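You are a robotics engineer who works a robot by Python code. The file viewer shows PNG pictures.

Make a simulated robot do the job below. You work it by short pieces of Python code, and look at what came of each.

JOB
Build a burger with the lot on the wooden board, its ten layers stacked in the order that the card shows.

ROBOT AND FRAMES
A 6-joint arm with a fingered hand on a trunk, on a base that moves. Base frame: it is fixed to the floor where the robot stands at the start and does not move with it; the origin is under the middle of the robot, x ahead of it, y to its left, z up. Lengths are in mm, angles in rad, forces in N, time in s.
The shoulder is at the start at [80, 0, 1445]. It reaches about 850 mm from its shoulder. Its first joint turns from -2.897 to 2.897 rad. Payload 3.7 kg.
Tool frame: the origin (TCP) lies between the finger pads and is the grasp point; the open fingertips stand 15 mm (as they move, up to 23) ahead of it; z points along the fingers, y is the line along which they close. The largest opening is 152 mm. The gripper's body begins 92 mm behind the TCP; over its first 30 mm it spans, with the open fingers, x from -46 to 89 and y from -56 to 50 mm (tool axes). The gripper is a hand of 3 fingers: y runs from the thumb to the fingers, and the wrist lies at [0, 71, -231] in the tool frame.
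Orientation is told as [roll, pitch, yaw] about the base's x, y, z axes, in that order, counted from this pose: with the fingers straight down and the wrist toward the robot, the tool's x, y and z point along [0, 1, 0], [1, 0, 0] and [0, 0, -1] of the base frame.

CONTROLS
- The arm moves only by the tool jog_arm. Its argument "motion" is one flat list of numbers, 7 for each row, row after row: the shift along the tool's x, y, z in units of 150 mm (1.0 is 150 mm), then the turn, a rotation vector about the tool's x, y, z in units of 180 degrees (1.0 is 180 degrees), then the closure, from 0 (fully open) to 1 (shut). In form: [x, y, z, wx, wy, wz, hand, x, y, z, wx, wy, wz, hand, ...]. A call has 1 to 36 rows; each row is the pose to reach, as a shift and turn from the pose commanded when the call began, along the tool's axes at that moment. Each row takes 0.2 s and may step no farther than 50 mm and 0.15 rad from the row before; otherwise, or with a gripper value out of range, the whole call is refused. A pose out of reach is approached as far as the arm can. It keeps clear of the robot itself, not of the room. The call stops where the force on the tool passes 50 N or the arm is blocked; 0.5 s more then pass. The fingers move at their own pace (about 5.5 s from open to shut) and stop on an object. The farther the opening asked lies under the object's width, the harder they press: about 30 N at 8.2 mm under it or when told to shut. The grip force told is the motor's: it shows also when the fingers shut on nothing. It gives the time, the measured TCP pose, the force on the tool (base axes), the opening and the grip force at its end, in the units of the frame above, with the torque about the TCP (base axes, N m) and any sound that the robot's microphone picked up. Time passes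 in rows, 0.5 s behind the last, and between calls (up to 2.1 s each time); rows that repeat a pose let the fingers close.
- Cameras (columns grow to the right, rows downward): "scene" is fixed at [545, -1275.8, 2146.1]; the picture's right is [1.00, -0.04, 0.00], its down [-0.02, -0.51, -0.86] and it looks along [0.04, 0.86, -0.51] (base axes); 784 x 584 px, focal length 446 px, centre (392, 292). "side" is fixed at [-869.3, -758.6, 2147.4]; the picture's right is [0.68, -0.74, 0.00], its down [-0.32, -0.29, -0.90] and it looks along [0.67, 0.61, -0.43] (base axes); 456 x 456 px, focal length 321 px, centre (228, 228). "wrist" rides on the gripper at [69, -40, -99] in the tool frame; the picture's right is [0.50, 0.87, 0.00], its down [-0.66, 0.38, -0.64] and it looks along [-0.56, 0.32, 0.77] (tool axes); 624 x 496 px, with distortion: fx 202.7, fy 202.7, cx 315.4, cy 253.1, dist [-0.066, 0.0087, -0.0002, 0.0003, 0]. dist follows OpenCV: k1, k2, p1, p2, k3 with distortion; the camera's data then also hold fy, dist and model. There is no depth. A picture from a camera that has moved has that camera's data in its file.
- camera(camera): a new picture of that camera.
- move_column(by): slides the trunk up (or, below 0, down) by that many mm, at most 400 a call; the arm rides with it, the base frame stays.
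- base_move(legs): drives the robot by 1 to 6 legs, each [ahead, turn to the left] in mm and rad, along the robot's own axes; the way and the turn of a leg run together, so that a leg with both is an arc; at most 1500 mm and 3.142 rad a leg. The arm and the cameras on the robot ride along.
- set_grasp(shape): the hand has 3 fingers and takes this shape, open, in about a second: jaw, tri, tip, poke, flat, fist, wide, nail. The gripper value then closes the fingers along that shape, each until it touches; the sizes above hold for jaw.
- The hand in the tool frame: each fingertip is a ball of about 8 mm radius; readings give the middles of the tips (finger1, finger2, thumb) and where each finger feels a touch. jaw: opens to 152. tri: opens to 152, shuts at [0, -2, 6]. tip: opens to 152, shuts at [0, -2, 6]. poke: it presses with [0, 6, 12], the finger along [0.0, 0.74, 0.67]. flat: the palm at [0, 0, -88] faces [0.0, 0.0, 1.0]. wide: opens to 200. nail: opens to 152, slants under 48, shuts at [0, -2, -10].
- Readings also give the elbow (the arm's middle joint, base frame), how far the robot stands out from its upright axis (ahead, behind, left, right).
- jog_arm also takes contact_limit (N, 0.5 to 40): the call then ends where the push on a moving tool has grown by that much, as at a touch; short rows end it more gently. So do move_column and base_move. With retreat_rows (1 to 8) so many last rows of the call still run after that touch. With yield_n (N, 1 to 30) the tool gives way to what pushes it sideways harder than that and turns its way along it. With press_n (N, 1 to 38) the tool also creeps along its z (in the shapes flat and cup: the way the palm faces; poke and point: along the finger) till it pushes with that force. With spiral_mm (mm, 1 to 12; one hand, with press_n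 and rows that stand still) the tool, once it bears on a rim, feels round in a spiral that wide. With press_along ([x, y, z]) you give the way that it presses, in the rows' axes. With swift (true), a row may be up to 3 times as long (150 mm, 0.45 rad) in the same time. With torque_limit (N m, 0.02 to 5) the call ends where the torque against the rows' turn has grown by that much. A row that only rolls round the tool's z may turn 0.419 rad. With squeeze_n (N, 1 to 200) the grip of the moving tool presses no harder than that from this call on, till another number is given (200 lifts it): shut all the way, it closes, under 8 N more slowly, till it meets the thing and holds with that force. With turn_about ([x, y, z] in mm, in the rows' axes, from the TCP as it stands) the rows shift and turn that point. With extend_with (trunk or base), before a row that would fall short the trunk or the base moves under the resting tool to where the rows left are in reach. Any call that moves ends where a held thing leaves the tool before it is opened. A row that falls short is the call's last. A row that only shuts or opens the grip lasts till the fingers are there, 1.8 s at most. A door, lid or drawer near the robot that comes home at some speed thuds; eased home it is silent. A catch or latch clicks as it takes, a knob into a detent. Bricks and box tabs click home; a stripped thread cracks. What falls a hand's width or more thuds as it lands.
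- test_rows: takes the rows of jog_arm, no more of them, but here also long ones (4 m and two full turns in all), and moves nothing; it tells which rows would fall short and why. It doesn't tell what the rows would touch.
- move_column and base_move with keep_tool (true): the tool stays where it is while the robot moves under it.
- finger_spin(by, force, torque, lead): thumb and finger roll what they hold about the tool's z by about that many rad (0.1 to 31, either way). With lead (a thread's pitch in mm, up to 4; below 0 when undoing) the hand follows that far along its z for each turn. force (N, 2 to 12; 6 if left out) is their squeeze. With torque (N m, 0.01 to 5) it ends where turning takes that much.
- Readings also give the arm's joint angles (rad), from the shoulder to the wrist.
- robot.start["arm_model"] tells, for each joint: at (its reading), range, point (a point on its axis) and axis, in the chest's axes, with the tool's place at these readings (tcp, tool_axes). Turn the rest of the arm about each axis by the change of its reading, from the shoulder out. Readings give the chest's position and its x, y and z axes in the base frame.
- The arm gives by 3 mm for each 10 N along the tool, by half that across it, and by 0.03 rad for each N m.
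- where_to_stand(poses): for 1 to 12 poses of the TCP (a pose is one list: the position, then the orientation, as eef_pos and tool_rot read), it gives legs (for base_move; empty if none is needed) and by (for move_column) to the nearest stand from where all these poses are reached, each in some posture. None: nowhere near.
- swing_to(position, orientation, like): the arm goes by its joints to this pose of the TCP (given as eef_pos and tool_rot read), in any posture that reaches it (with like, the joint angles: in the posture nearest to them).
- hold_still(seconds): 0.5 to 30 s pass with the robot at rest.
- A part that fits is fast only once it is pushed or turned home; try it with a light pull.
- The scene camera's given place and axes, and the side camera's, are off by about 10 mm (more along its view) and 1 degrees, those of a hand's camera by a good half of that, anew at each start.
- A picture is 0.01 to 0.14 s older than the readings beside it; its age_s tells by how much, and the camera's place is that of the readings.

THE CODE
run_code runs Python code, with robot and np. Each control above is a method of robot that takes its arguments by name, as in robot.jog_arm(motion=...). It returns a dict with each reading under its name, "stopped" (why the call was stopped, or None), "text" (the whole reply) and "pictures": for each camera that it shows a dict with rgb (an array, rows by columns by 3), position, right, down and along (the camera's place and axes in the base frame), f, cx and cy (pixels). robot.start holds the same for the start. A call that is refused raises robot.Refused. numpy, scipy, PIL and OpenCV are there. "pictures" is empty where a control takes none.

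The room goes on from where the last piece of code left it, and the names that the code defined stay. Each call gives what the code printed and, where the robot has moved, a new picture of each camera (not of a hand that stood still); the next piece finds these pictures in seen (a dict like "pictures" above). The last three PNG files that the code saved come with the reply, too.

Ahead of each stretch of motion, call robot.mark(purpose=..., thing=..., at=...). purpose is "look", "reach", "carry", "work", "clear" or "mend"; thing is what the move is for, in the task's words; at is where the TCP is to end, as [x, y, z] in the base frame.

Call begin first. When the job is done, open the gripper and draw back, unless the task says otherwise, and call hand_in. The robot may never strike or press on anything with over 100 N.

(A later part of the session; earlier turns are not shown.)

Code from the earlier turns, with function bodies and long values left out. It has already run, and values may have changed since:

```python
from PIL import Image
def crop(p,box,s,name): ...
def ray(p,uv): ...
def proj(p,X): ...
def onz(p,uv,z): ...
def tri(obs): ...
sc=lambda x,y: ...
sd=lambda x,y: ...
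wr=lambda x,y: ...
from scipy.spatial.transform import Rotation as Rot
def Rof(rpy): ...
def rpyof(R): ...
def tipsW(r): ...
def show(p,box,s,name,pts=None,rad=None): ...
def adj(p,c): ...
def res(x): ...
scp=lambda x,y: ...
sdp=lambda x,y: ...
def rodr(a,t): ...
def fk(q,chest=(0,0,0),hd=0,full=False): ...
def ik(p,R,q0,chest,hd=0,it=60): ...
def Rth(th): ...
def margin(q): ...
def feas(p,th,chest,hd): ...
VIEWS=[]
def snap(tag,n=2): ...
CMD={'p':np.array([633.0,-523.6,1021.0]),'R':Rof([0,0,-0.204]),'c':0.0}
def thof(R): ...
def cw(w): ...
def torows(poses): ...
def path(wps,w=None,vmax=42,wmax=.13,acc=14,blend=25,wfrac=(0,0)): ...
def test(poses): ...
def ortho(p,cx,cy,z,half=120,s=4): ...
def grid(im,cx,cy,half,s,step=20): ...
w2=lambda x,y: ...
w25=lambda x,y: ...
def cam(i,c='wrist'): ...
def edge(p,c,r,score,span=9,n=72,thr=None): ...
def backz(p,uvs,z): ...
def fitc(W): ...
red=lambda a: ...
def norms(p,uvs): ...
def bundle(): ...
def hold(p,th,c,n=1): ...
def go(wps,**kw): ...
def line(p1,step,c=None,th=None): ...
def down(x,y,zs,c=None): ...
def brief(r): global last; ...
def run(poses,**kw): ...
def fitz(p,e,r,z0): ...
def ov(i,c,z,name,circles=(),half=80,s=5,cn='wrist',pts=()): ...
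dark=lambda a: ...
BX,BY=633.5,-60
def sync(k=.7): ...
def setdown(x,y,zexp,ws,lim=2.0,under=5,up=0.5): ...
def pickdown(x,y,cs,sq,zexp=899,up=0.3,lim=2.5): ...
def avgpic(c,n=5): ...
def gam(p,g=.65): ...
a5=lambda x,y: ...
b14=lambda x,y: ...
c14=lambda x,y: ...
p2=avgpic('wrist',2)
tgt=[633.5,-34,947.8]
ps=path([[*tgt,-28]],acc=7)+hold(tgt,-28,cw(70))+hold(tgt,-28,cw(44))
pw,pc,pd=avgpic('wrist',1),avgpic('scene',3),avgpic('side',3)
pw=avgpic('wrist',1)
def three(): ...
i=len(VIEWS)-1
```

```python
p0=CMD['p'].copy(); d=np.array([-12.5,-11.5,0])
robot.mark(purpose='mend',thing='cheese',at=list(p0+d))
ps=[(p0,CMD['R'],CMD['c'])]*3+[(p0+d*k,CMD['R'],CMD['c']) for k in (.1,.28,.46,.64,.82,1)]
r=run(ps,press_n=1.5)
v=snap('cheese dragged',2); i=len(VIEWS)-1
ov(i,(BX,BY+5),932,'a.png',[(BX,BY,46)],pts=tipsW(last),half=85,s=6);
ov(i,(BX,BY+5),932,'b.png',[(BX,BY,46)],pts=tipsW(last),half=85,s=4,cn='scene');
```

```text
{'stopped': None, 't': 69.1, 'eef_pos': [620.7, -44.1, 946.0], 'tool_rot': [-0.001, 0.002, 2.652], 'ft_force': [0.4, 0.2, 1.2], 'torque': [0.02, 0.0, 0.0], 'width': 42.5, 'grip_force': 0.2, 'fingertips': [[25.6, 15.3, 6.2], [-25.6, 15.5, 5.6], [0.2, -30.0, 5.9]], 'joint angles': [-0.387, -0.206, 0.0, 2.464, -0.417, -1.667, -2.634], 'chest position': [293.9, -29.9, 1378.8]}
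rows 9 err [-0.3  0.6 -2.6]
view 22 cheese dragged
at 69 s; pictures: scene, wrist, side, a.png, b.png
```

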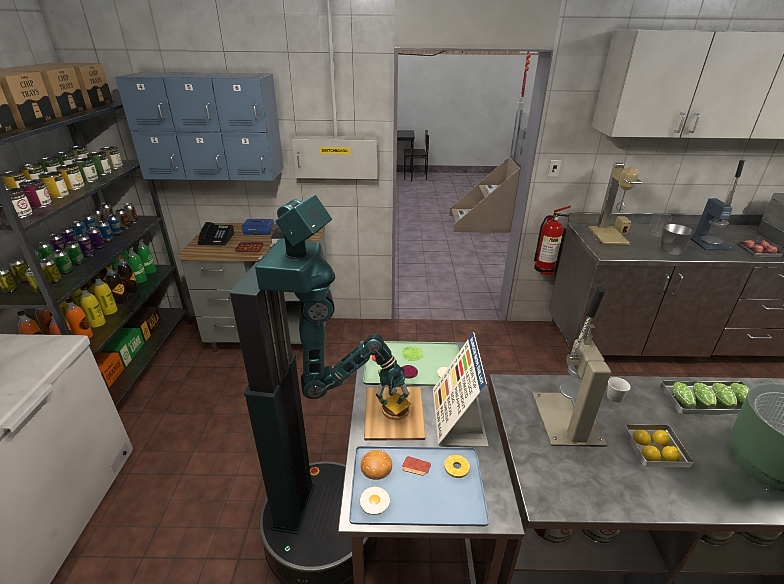

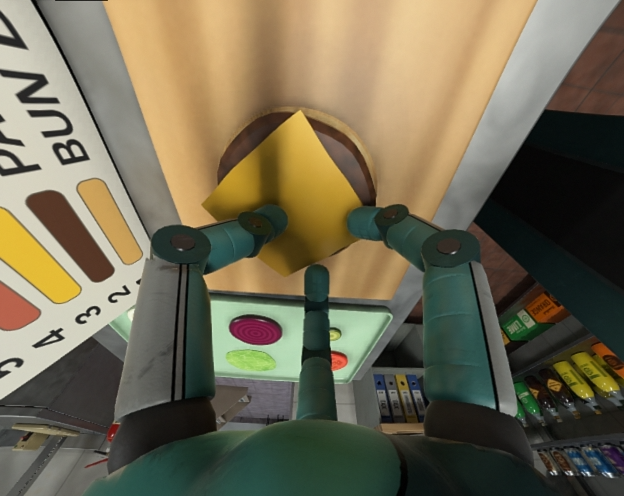

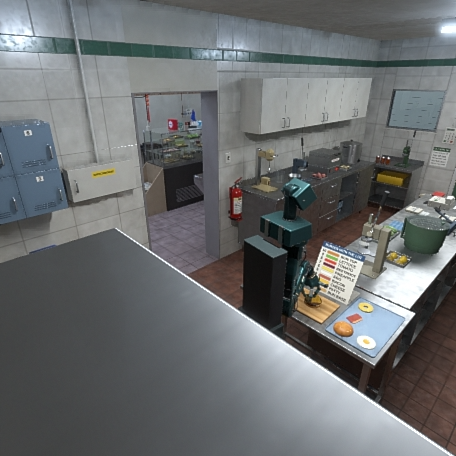

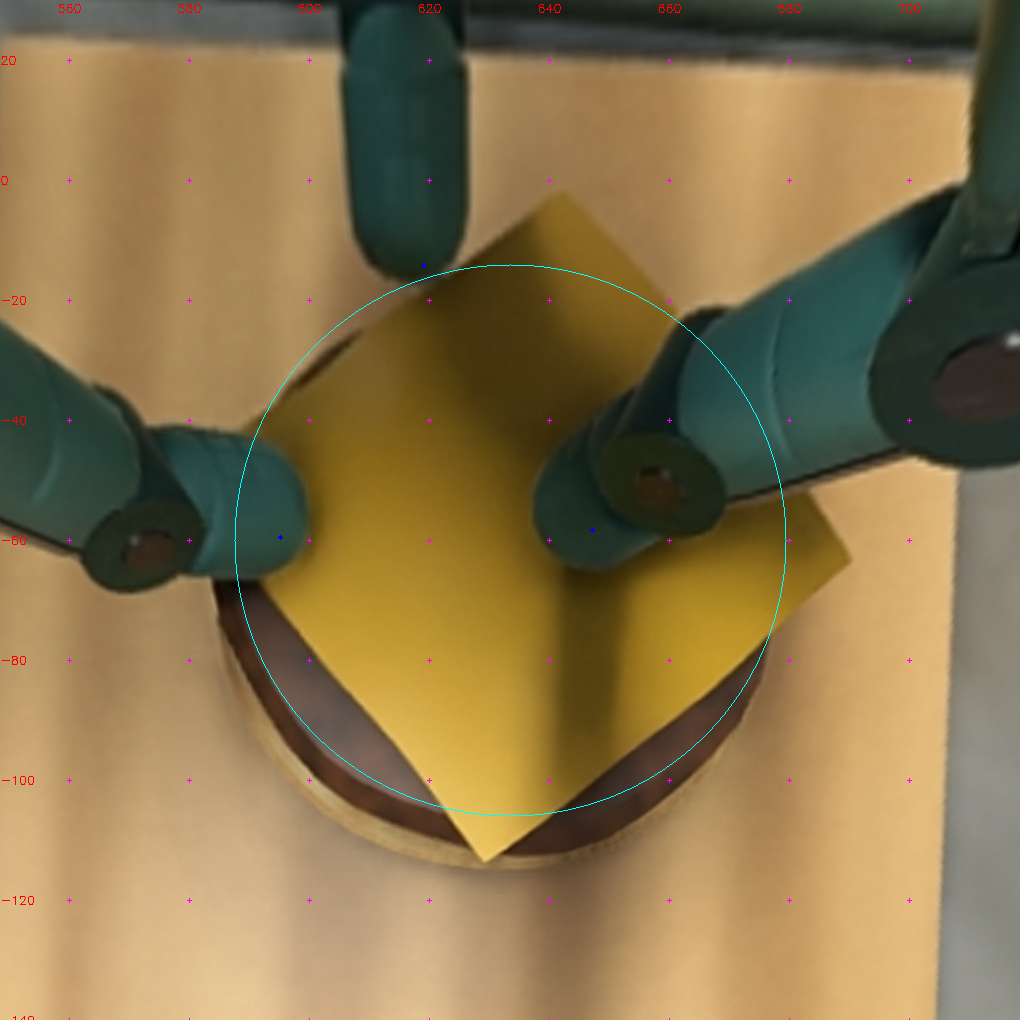

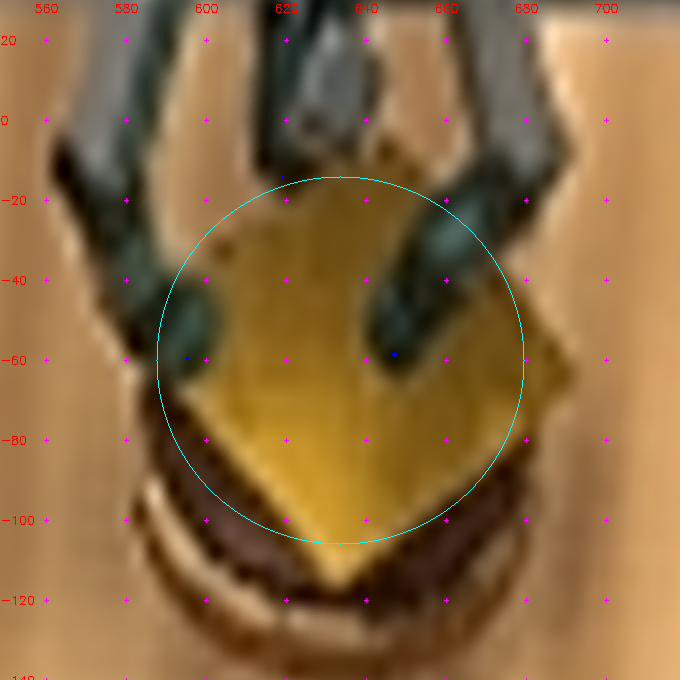

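```python
robot.mark(purpose='clear',thing='cheese',at=[621,-44,1016])
r=brief(robot.move_column(by=70)); CMD['p']=np.array(r['eef_pos'])
v=snap('stack 3',2); i=len(VIEWS)-1
ov(i,(BX,BY),933,'b.png',[(BX,BY,46)],half=85,s=4);
robot.mark(purpose='reach',thing='bacon',at=[680,-301.5,899])
r=go([[676,-285,965,-80],[680,-301.5,938,-81],[680,-301.5,914,-81]],blend=[40,10],w=84)
v=snap('over bacon',2); i=len(VIEWS)-1
ov(i,(688,-304),889,'a.png',pts=tipsW(r),half=75,s=7);
```

```text
{'stopped': None, 't': 70.5, 'eef_pos': [620.8, -43.9, 1015.7], 'tool_rot': [0.001, 0.002, 2.652], 'ft_force': [0.1, 0.2, 0.1], 'torque': [0.0, 0.01, -0.05], 'width': 43.3, 'grip_force': 0.0, 'fingertips': [[26.8, 14.8, 7.1], [-25.6, 15.5, 5.6], [0.1, -32.1, 5.8]], 'joint angles': [-0.387, -0.208, 0.0, 2.461, -0.417, -1.663, -2.632], 'chest position': [293.8, -29.2, 1449.6]}
view 23 stack 3
{'stopped': None, 't': 73.7, 'eef_pos': [679.8, -303.4, 916.3], 'tool_rot': [-0.003, 0.005, 1.729], 'ft_force': [-0.7, -0.4, 0.5], 'torque': [-0.01, -0.01, 0.04], 'width': 83.5, 'grip_force': 0.0, 'fingertips': [[43.1, 25.3, 5.2], [-42.4, 25.3, 5.5], [-0.4, -49.1, 5.8]], 'joint angles': [0.361, 0.154, 0.0, 1.655, -0.518, -1.332, -2.292], 'chest position': [293.9, -29.1, 1449.6]}
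rows 14 err [-0.2 -1.9  2.3]
view 24 over bacon
at 74 s; pictures: scene, wrist, side, b.png, a.png
```

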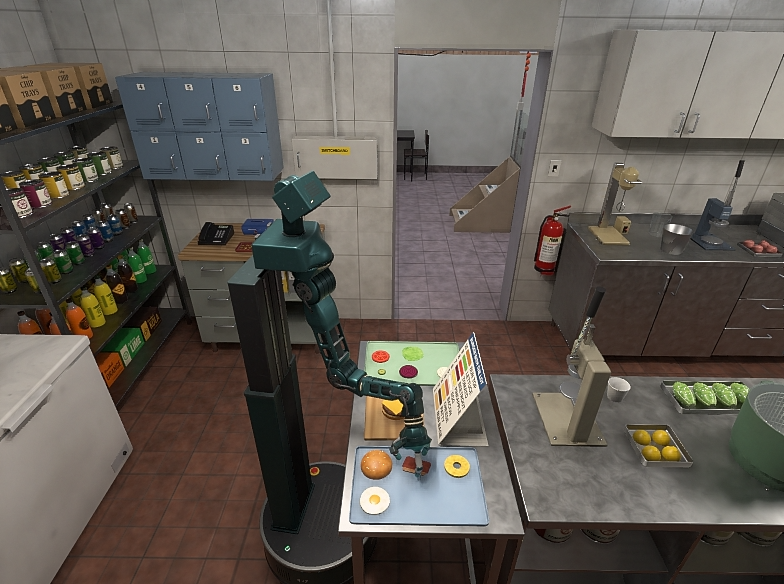

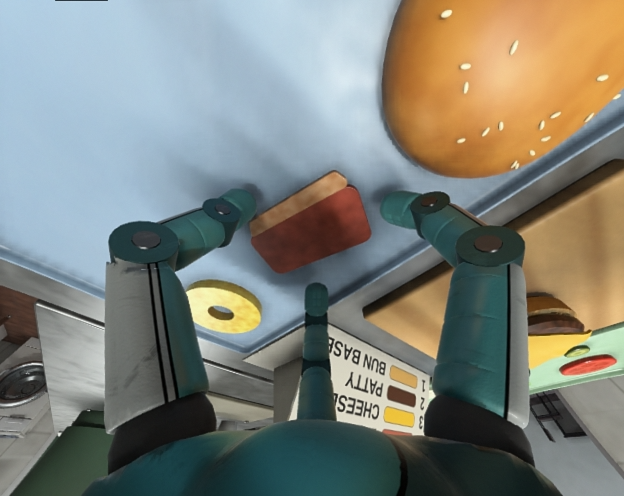

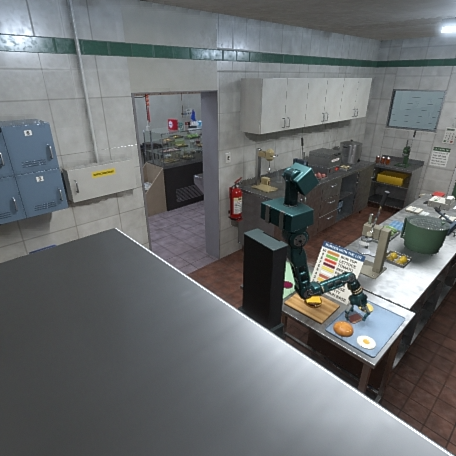

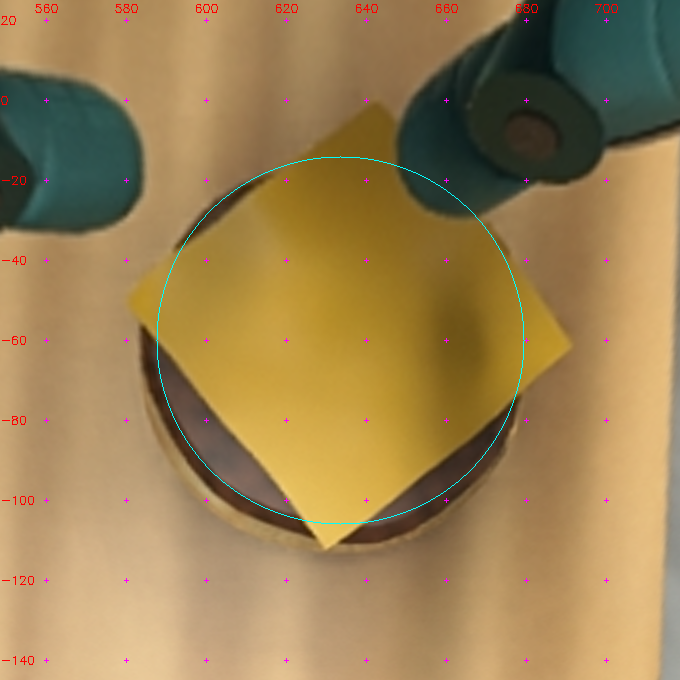

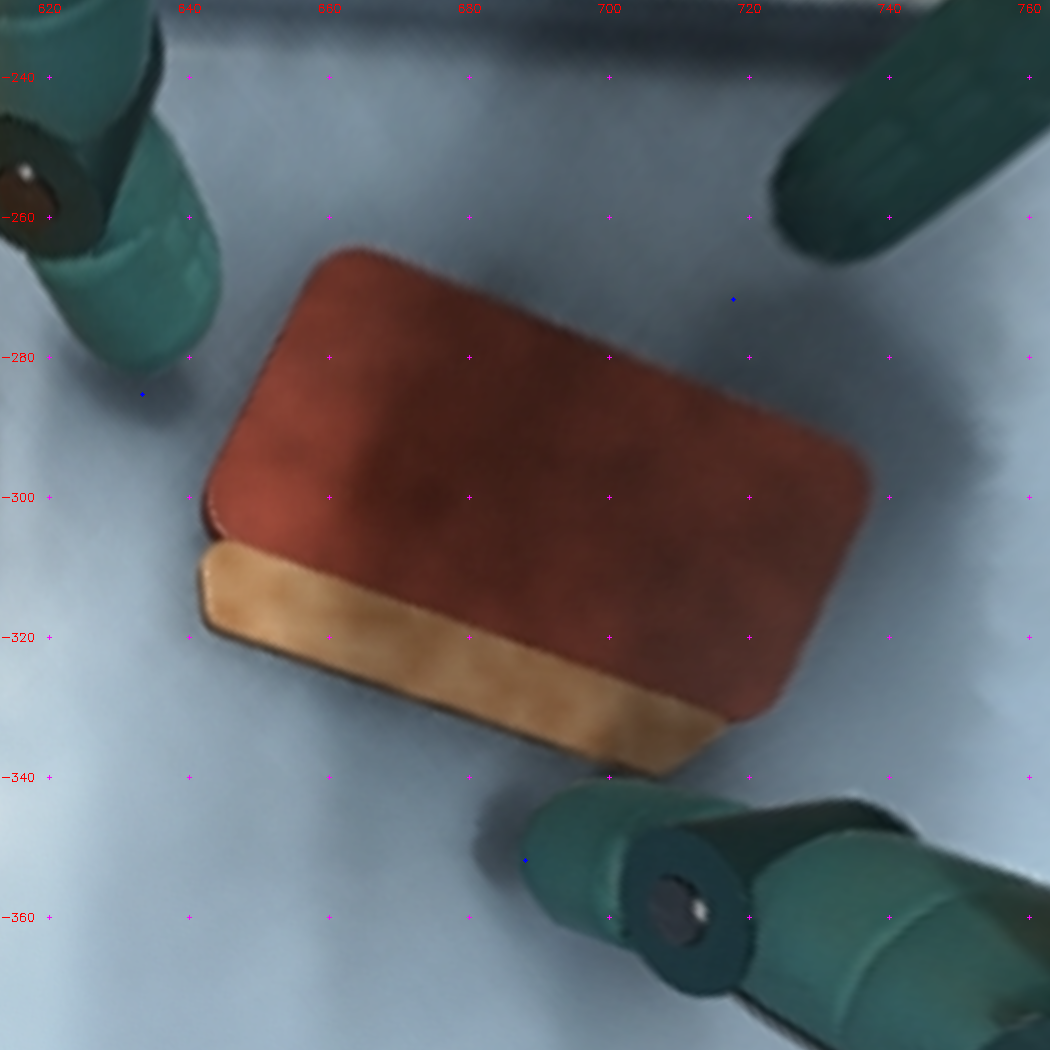

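```python
def syncR(k=.6):
    Rm=Rof(last['tool_rot']); rv=Rot.from_matrix(Rm@CMD['R'].T).as_rotvec(); Rt=CMD['R']; CMD['R']=Rot.from_rotvec(k*rv).as_matrix()@Rt; return Rt
def pickdown(x,y,cs,sq,zexp=899,up=0.3,lim=2.5):
    sync(); Rt=syncR(); z=CMD['p'][2]; zs=[]
    while z>zexp-6:
        z-= 5 if z-zexp>8 else (2.5 if z-zexp>3 else 1.5); zs.append(z)
    ps=down(x,y,zs)
    for c in cs: ps+=down(x,y,[zs[-1]+up],c=c)
    ps=[(p,Rt,c) for p,R,c in ps]
    r=run(ps,contact_limit=lim,retreat_rows=len(cs),squeeze_n=sq); CMD['p']=np.array([x,y,r['eef_pos'][2]]); sync(.5); return r
r=pickdown(678.6,-300.3,[cw(66),cw(50),cw(50)],3,up=0)
v=snap('grip bacon',1); i=len(VIEWS)-1
ov(i,(688,-304),889,'a.png',pts=tipsW(r),half=75,s=7);
```

```text
{'stopped': None, 't': 77.1, 'eef_pos': [676.7, -301.2, 901.7], 'tool_rot': [0.003, 0.005, 1.722], 'ft_force': [-0.1, 0.6, 2.2], 'torque': [0.02, -0.03, -0.03], 'width': 56.9, 'grip_force': 2.8, 'fingertips': [[30.5, 18.0, 5.4], [-33.1, 18.8, 6.3], [-0.7, -36.5, 6.5]], 'touch': [[27.4, 16.0, 11.3], [-30.6, 16.0, 11.8], [-2.4, -33.1, 12.7]], 'joint angles': [0.354, 0.148, 0.0, 1.607, -0.536, -1.299, -2.255], 'a touch in row 6; it went on from row 11': '', 'chest position': [293.7, -29.0, 1449.6]}
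rows 13 err [-1.9  -0.9  10.09]
view 25 grip bacon
at 77 s; pictures: scene, wrist, side, a.png
```

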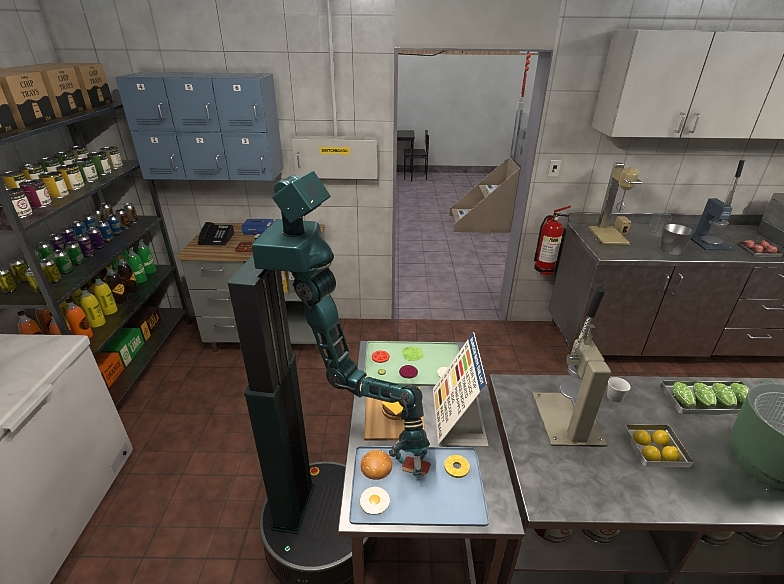

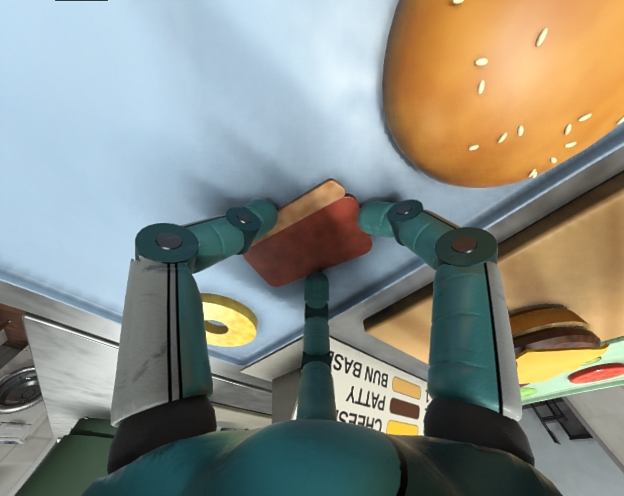

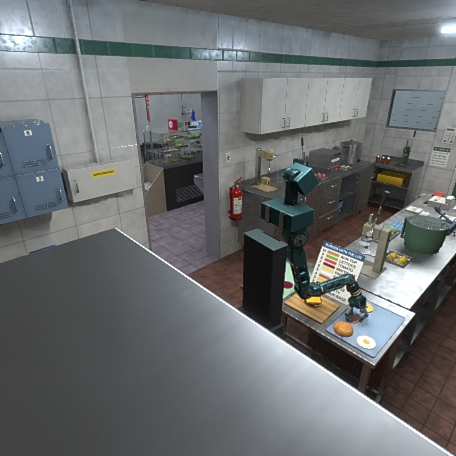

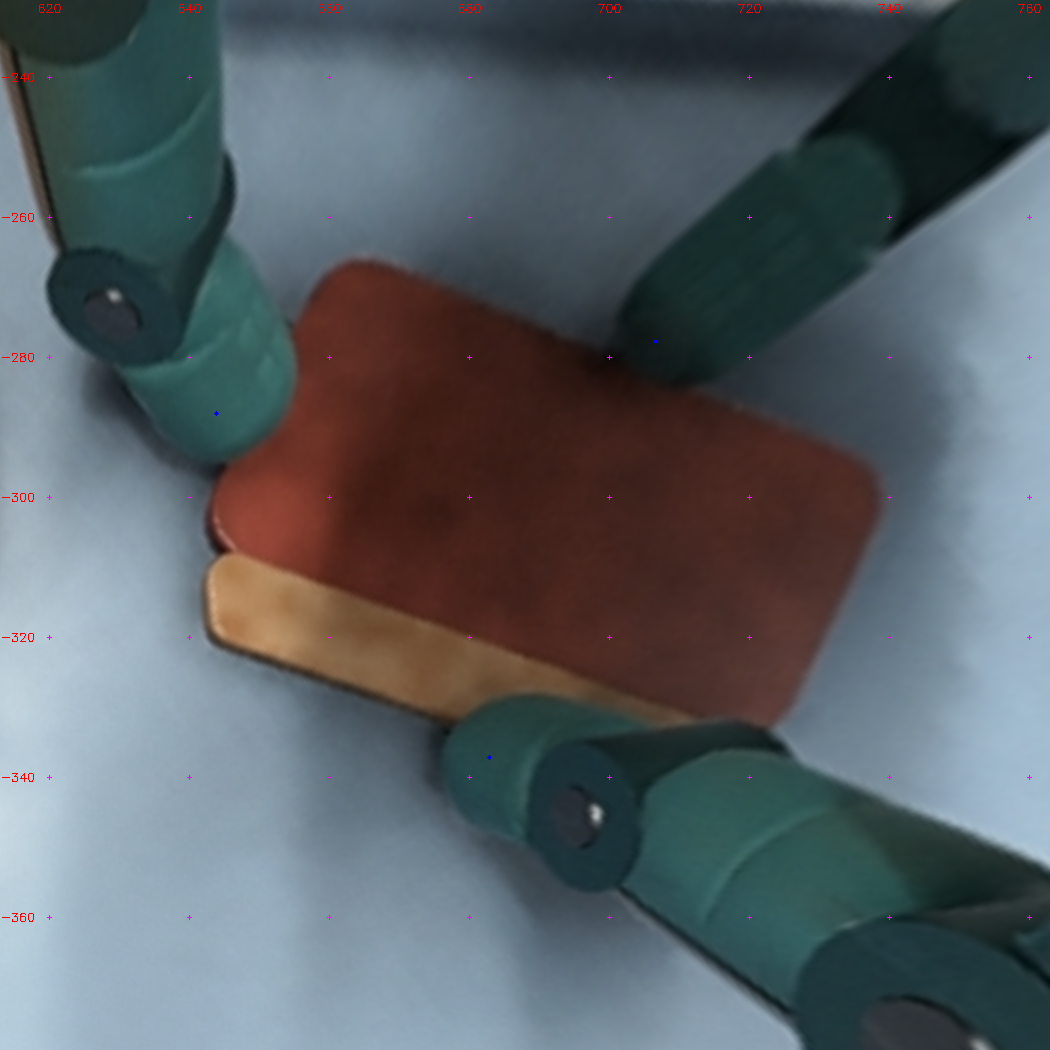

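```python
robot.mark(purpose='mend',thing='bacon',at=[678.6,-301,899])
x,y=678.6,-301.3
r=run([(CMD['p'],CMD['R'],cw(70))]+down(x,y,[899.8],c=cw(70)))
r=run(down(x,y,[899.8]*3,c=cw(70))+down(x,y,[899.8]*2,c=cw(45)),press_n=3,squeeze_n=4)
v=snap('grip bacon',1); i=len(VIEWS)-1
ov(i,(688,-304),889,'a.png',pts=tipsW(r),half=75,s=7);
```

```text
{'stopped': None, 't': 78.5, 'eef_pos': [679.0, -301.1, 899.3], 'tool_rot': [0.002, 0.002, 1.724], 'ft_force': [-1.2, 0.2, 4.0], 'torque': [0.12, 0.02, 0.06], 'width': 70.5, 'grip_force': 0.0, 'fingertips': [[37.7, 22.0, 5.7], [-37.4, 21.9, 5.9], [-0.3, -43.4, 6.1]], 'touch': [[38.5, 22.6, 15.9], [-37.6, 21.6, 15.4], None], 'joint angles': [0.356, 0.152, 0.0, 1.6, -0.534, -1.295, -2.253], 'chest position': [293.3, -28.9, 1449.7]}
rows 2 err [ 0.4  0.2 -0.5]
{'stopped': None, 't': 80.1, 'eef_pos': [678.9, -300.9, 899.5], 'tool_rot': [0.002, 0.0, 1.724], 'ft_force': [-0.3, 0.2, 4.8], 'mean force': [-0.49, 0.52, 3.02], 'torque': [-0.04, -0.02, 0.01], 'width': 57.8, 'grip_force': 4.2, 'fingertips': [[31.9, 18.7, 6.3], [-33.6, 18.8, 5.7], [-0.2, -36.3, 5.9]], 'touch': [[29.0, 16.2, 11.8], [-31.3, 16.0, 11.4], [-2.3, -33.3, 10.8]], 'joint angles': [0.356, 0.15, 0.0, 1.602, -0.532, -1.295, -2.255], 'chest position': [293.4, -28.7, 1449.6]}
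rows 5 err [ 0.3  0.4 -0.3]
view 26 grip bacon
at 80 s; pictures: scene, wrist, side, a.png
```

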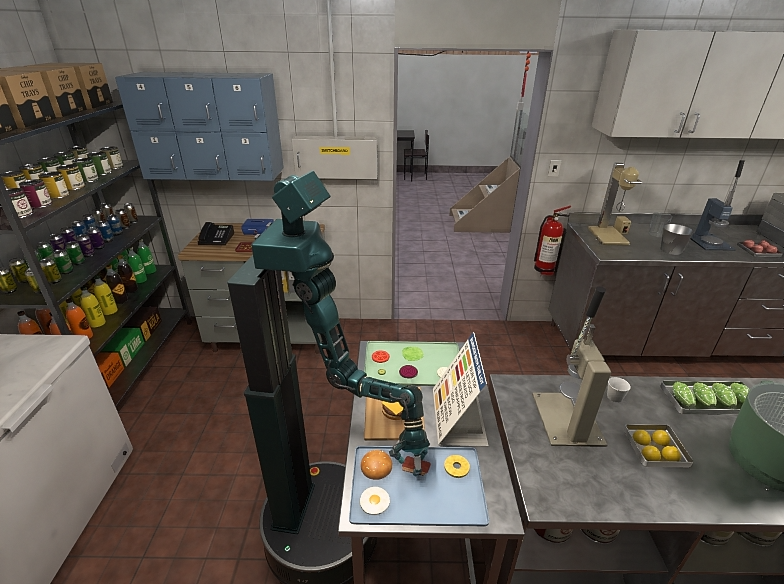

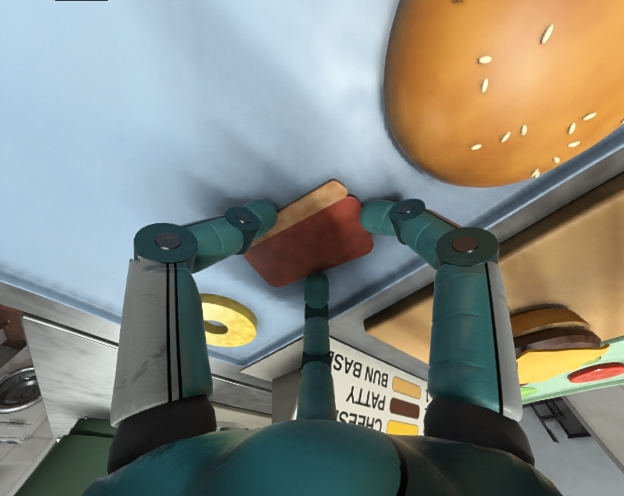

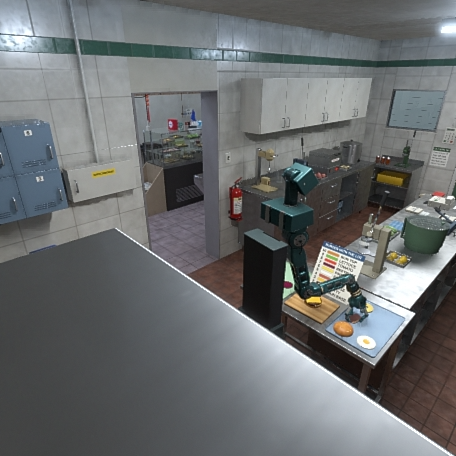

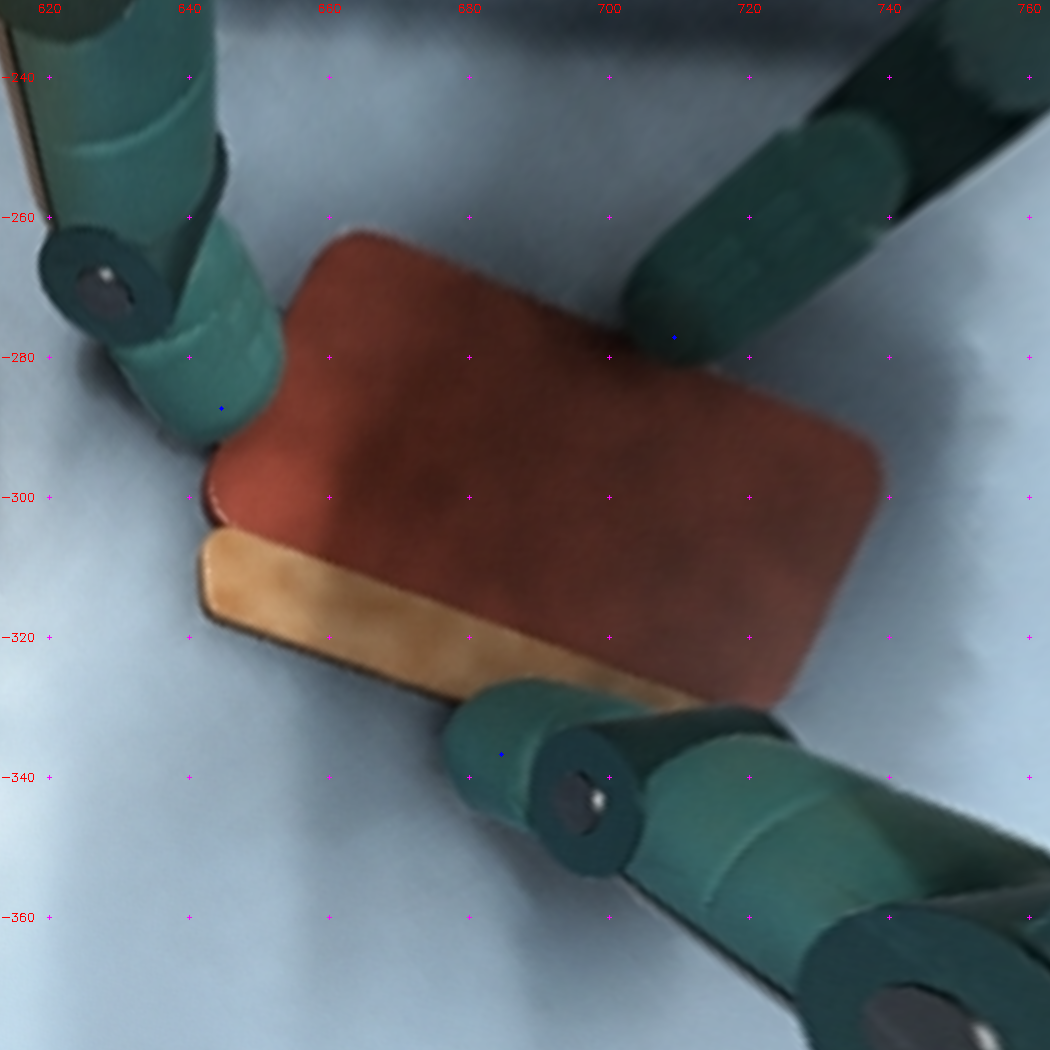

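```python
robot.mark(purpose='carry',thing='bacon',at=[BX,BY,950])
x,y,z=CMD['p']
r=run(down(x,y,[z+3,z+8,z+15,z+22]))
v=snap('lift bacon',1); i=len(VIEWS)-1
show(gam(cam(i)),(200,130,430,340),5,'a.png',tipsW(r),8)
```

```text
{'stopped': None, 't': 81.3, 'eef_pos': [679.7, -301.1, 920.7], 'tool_rot': [0.002, 0.0, 1.724], 'ft_force': [-0.4, 0.8, -0.6], 'torque': [0.03, 0.01, 0.01], 'width': 53.0, 'grip_force': 4.0, 'fingertips': [[28.7, 16.5, 6.2], [-30.3, 16.6, 5.4], [-0.3, -34.0, 5.9]], 'touch': [[30.3, 11.7, 14.9], [-32.3, 12.6, 15.2], [-5.3, -36.1, 15.3]], 'joint angles': [0.356, 0.155, 0.0, 1.677, -0.522, -1.363, -2.297], 'chest position': [294.2, -29.3, 1449.6]}
rows 4 err [ 0.8 -0.2 -0.8]
view 27 lift bacon
at 81 s; pictures: scene, wrist, side, a.png
```

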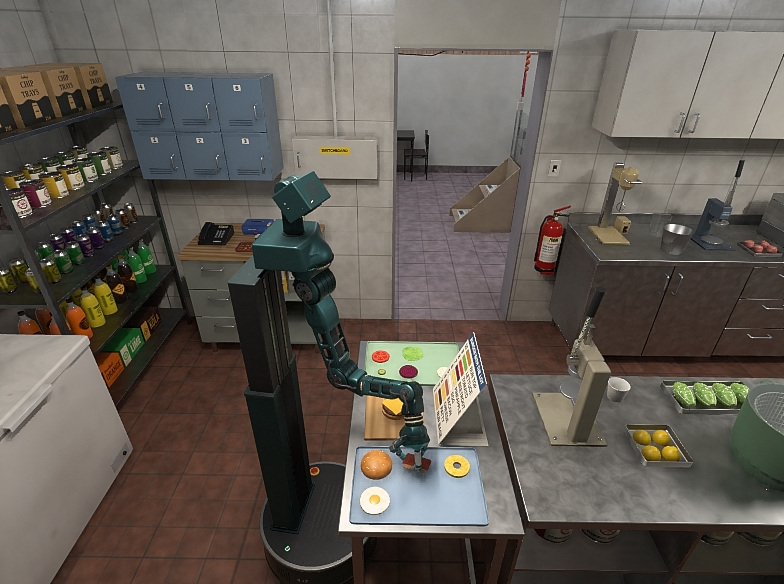

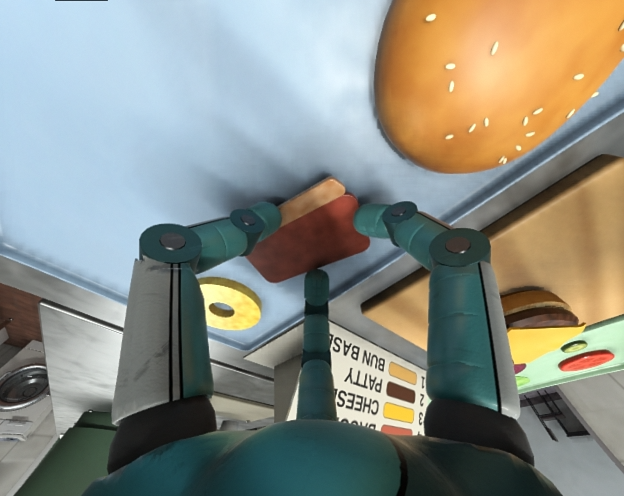

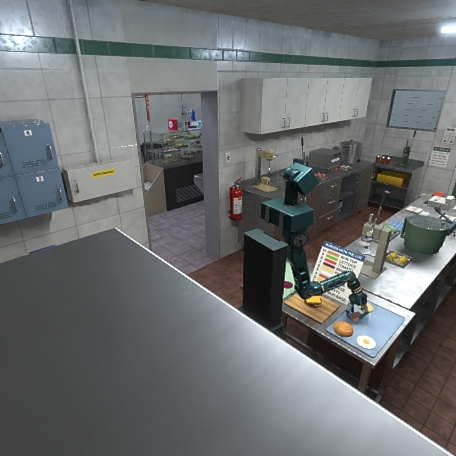

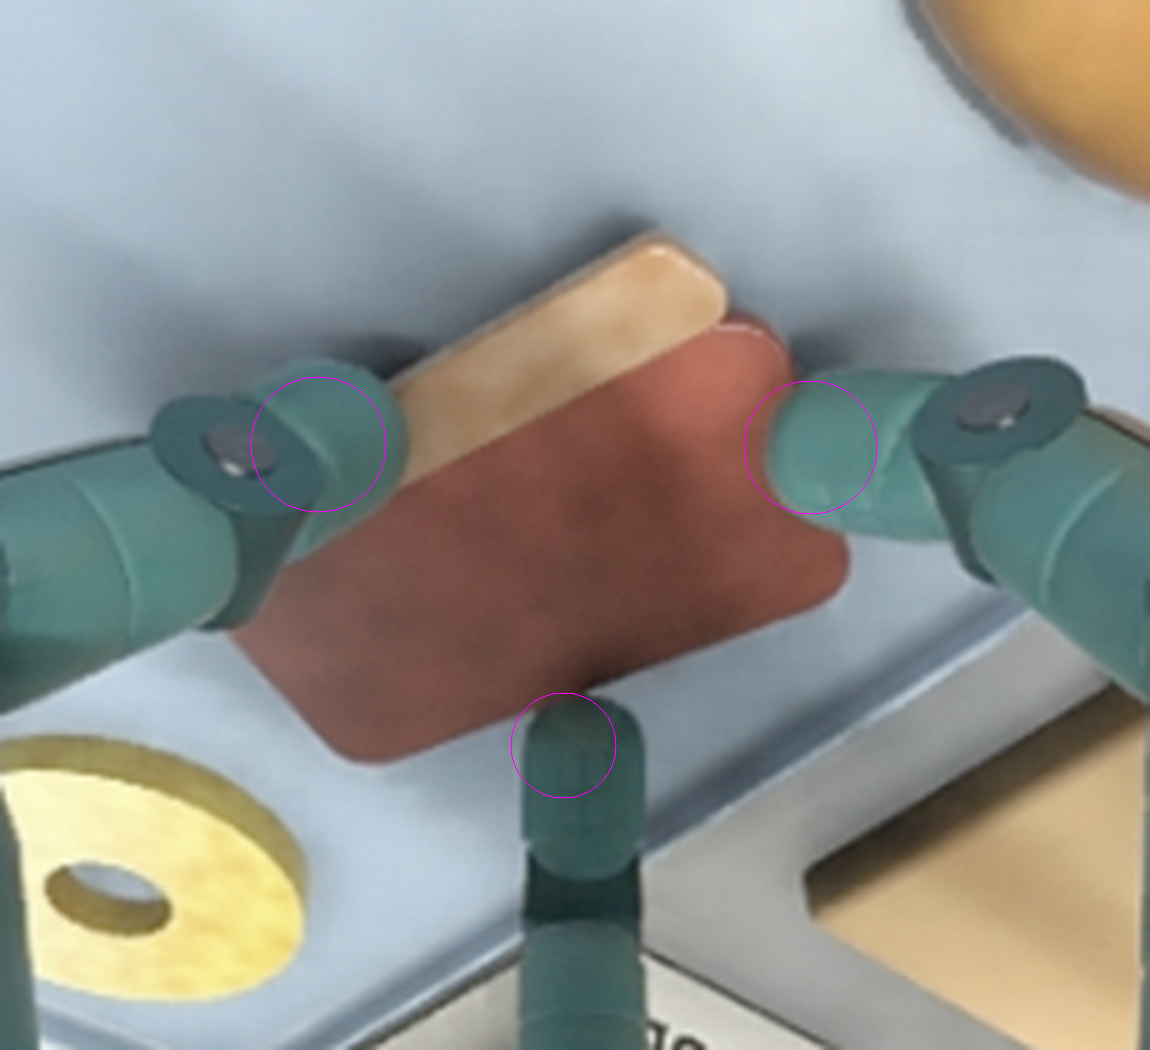

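```python
BX,BY=633.8,-59.3
r=go([[677,-290,966,-78],[625,-78,972,-51],[624,-63.4,960,-50]],blend=[30,12],vmax=32,acc=9)
v=snap('bacon over stack',1); i=len(VIEWS)-1
ov(i,(BX,BY),r['eef_pos'][2]-13.5,'a.png',[(BX,BY,46),(BX,BY,1)],pts=tipsW(r));
```

```text
{'stopped': None, 't': 84.3, 'eef_pos': [625.0, -62.8, 959.2], 'tool_rot': [0.005, 0.0, 2.267], 'ft_force': [-0.1, -0.1, 0.0], 'torque': [0.0, 0.01, 0.03], 'width': 53.0, 'grip_force': 4.1, 'fingertips': [[28.7, 16.5, 6.2], [-30.3, 16.6, 5.4], [-0.3, -34.0, 5.9]], 'touch': [[29.2, 12.1, 15.8], [-31.9, 12.7, 14.2], [-4.7, -36.5, 14.9]], 'joint angles': [-0.379, -0.216, 0.0, 2.234, -0.595, -1.62, -2.244], 'chest position': [294.2, -29.1, 1449.6]}
rows 13 err [ 1.   0.6 -0.8]
view 28 bacon over stack
at 84 s; pictures: scene, wrist, side, a.png
```

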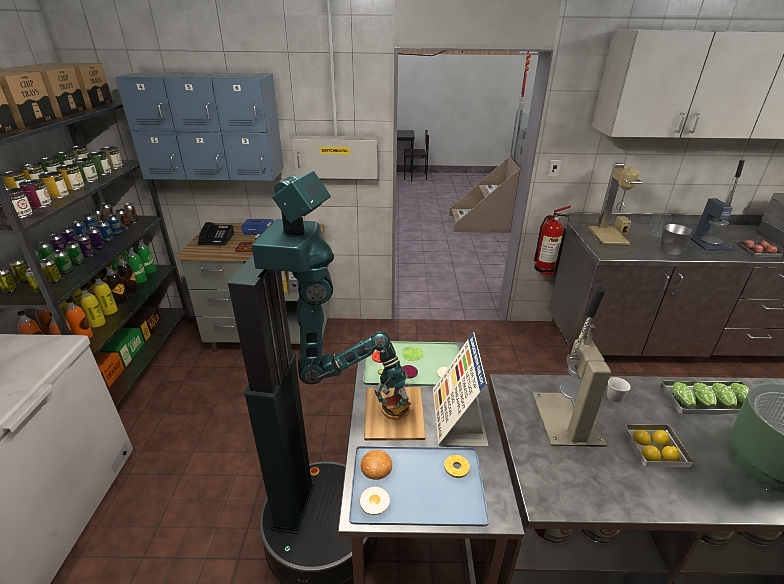

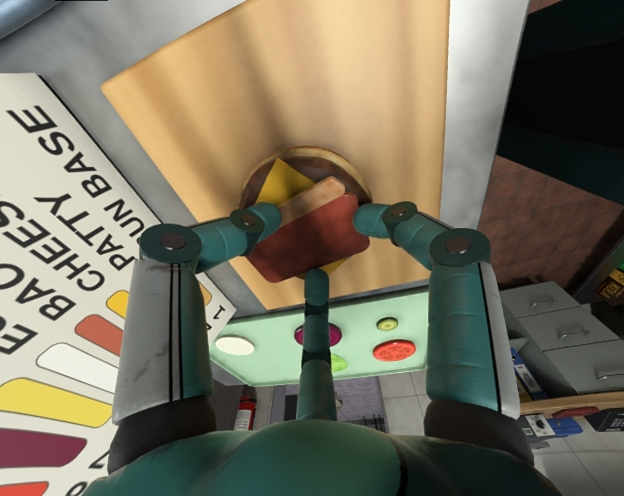

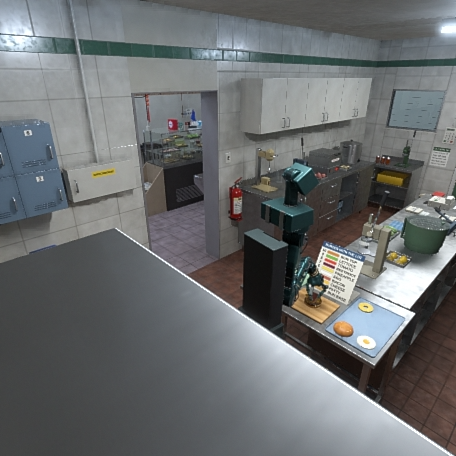

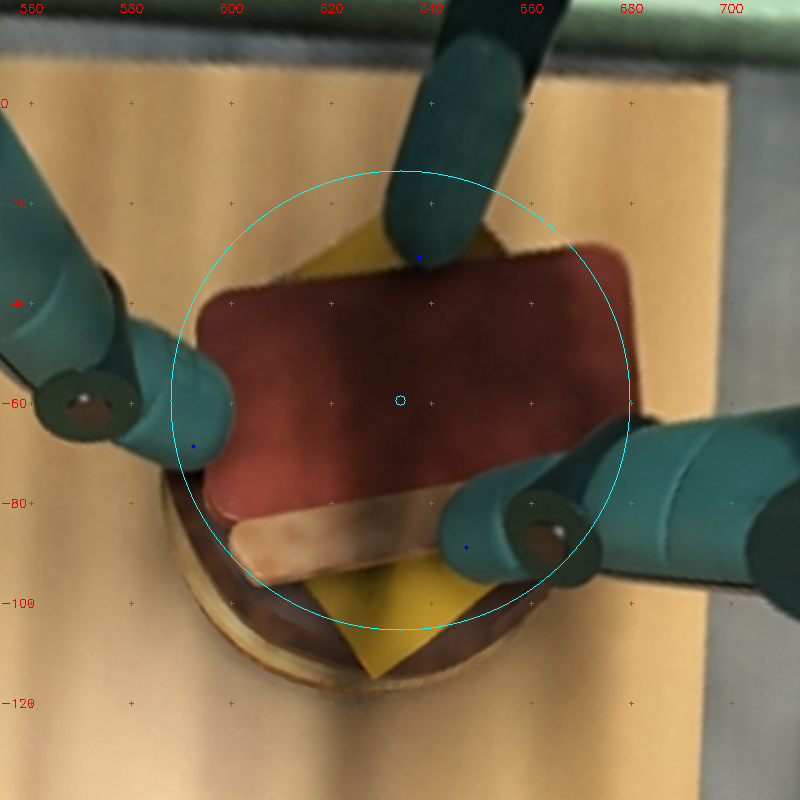

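```python
r=setdown(621.5,-62.2,949,[62,74],lim=2.0,up=1.0)
v=snap('bacon released',1); i=len(VIEWS)-1
ov(i,(BX,BY),936,'a.png',[(BX,BY,46),(BX,BY,1)],pts=tipsW(r));
Image.fromarray(np.hstack([ov(j,(548,-425),890.5,None,[(548.4,-425,46)],half=90,s=3,cn=cn) for j,cn in ((0,'wrist'),(1,'wrist'),(8,'wrist'))])).save('c.png')
```

```text
{'stopped': None, 't': 86.7, 'eef_pos': [620.3, -63.1, 952.5], 'tool_rot': [0.003, -0.002, 2.265], 'ft_force': [0.0, -0.5, -0.1], 'torque': [0.01, 0.01, -0.01], 'width': 74.0, 'grip_force': 0.1, 'fingertips': [[38.4, 22.5, 5.6], [-39.4, 23.1, 6.4], [-0.3, -44.8, 6.5]], 'joint angles': [-0.382, -0.237, 0.0, 2.222, -0.593, -1.593, -2.222], 'a touch in row 5; it went on from row 9': '', 'chest position': [294.0, -29.1, 1449.6]}
rows 10 err [-1.2  -0.9   8.56]
view 29 bacon released
at 87 s; pictures: scene, wrist, side, a.png, c.png
```

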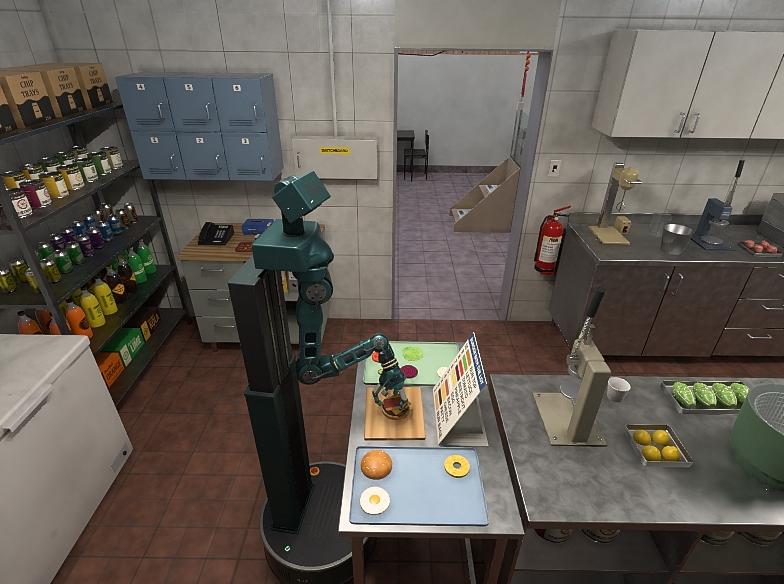

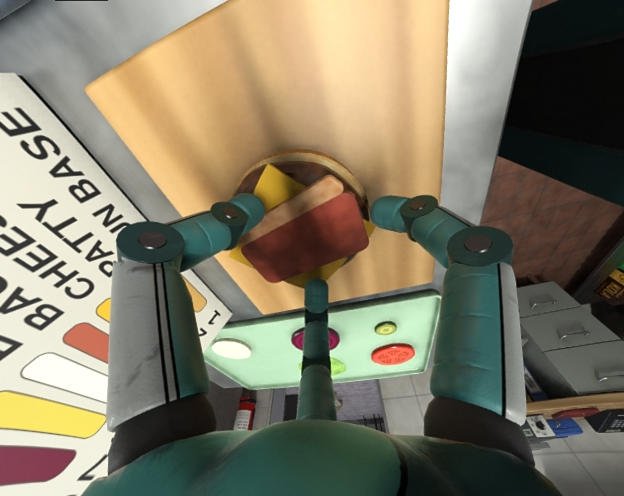

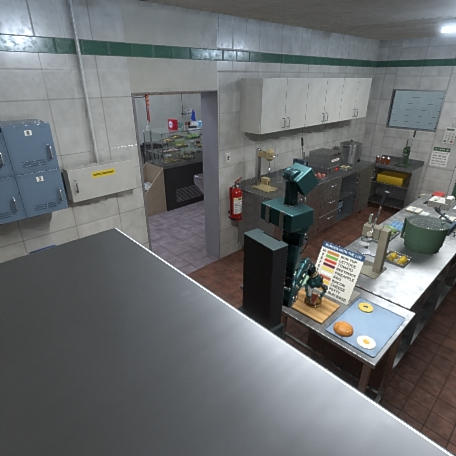

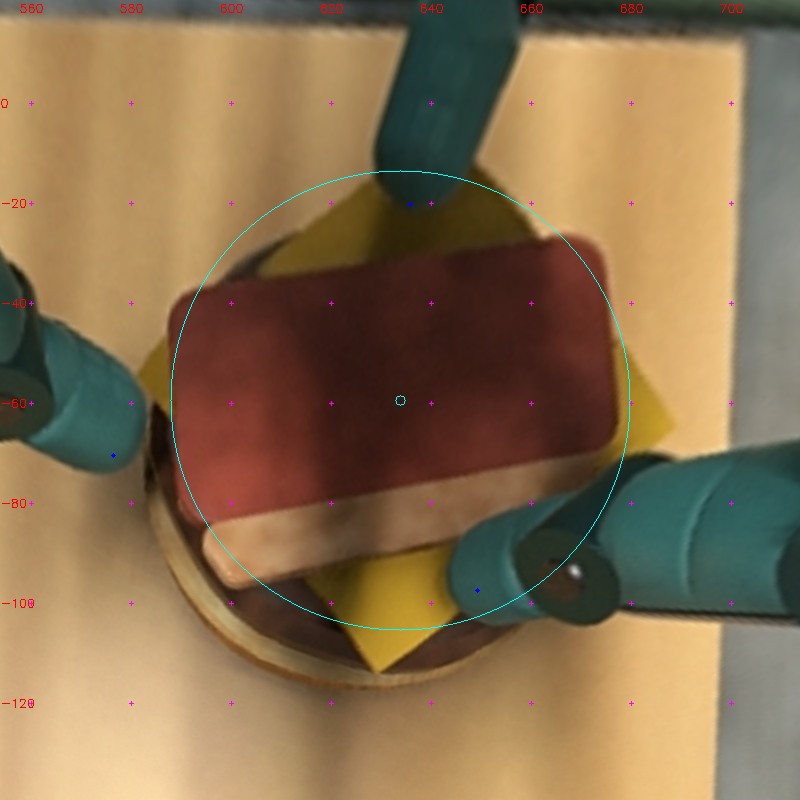

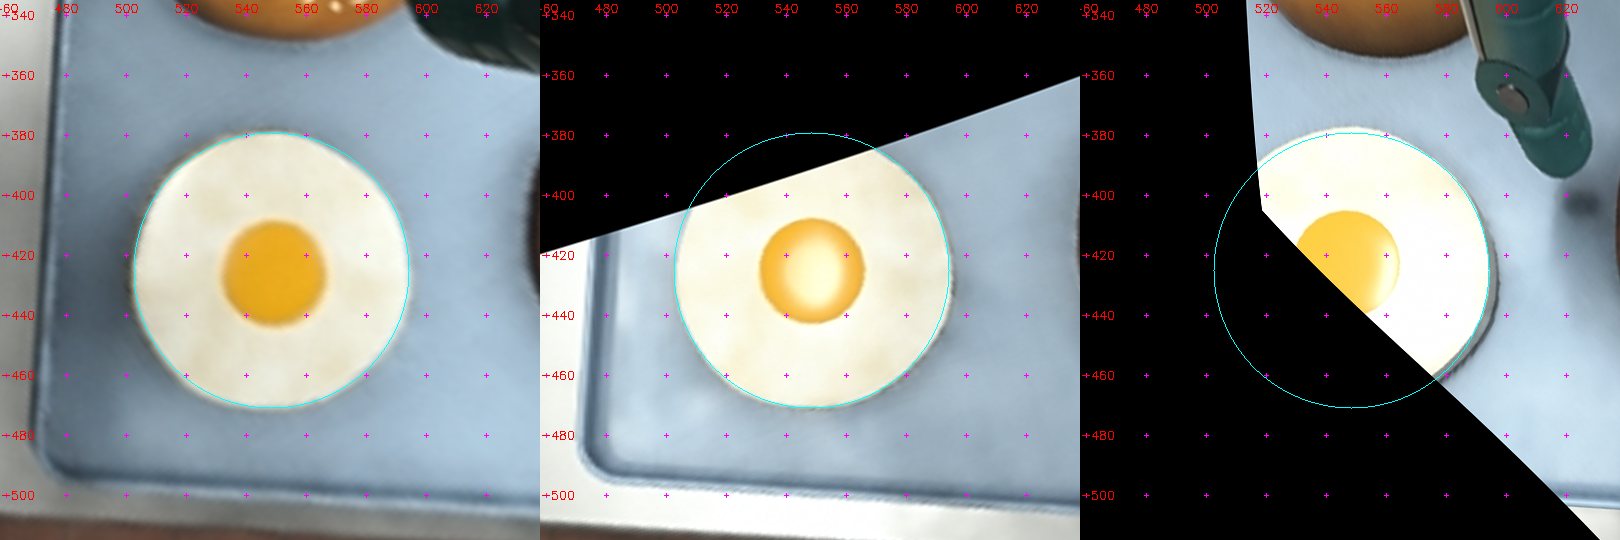

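```python
robot.mark(purpose='reach',thing='egg',at=[548.4,-425,899])
r=go([[620,-66,985,-51],[552,-400,975,-116],[548.4,-425,942,-118],[548.4,-425,914,-118]],blend=[20,45,10],w=104,wfrac=(.04,.1))
v=snap('over egg',2); i=len(VIEWS)-1
e=edge(cam(i),[548.4,-425,890.5],46,lambda a:a[...,0]); c,_=fitc(backz(cam(i),e,890.5)); print(c,_)
ov(i,(548,-425),890.5,'a.png',[c],pts=tipsW(r),half=85,s=5);
```

```text
{'stopped': None, 't': 90.5, 'eef_pos': [548.2, -423.2, 912.3], 'tool_rot': [0.004, -0.003, 1.08], 'ft_force': [-0.5, 0.0, 1.0], 'torque': [-0.02, -0.03, 0.03], 'width': 101.5, 'grip_force': 0.1, 'fingertips': [[52.3, 30.0, 5.7], [-52.3, 30.5, 6.3], [0.3, -59.6, 6.4]], 'joint angles': [0.782, 0.243, 0.0, 1.524, -0.609, -1.424, -2.08], 'chest position': [294.0, -29.2, 1449.6]}
rows 17 err [-0.2  1.8 -1.7]
view 30 over egg
[ 548.54 -424.63   46.13] 0.2820274420604676
at 90 s; pictures: scene, wrist, side, a.png
```

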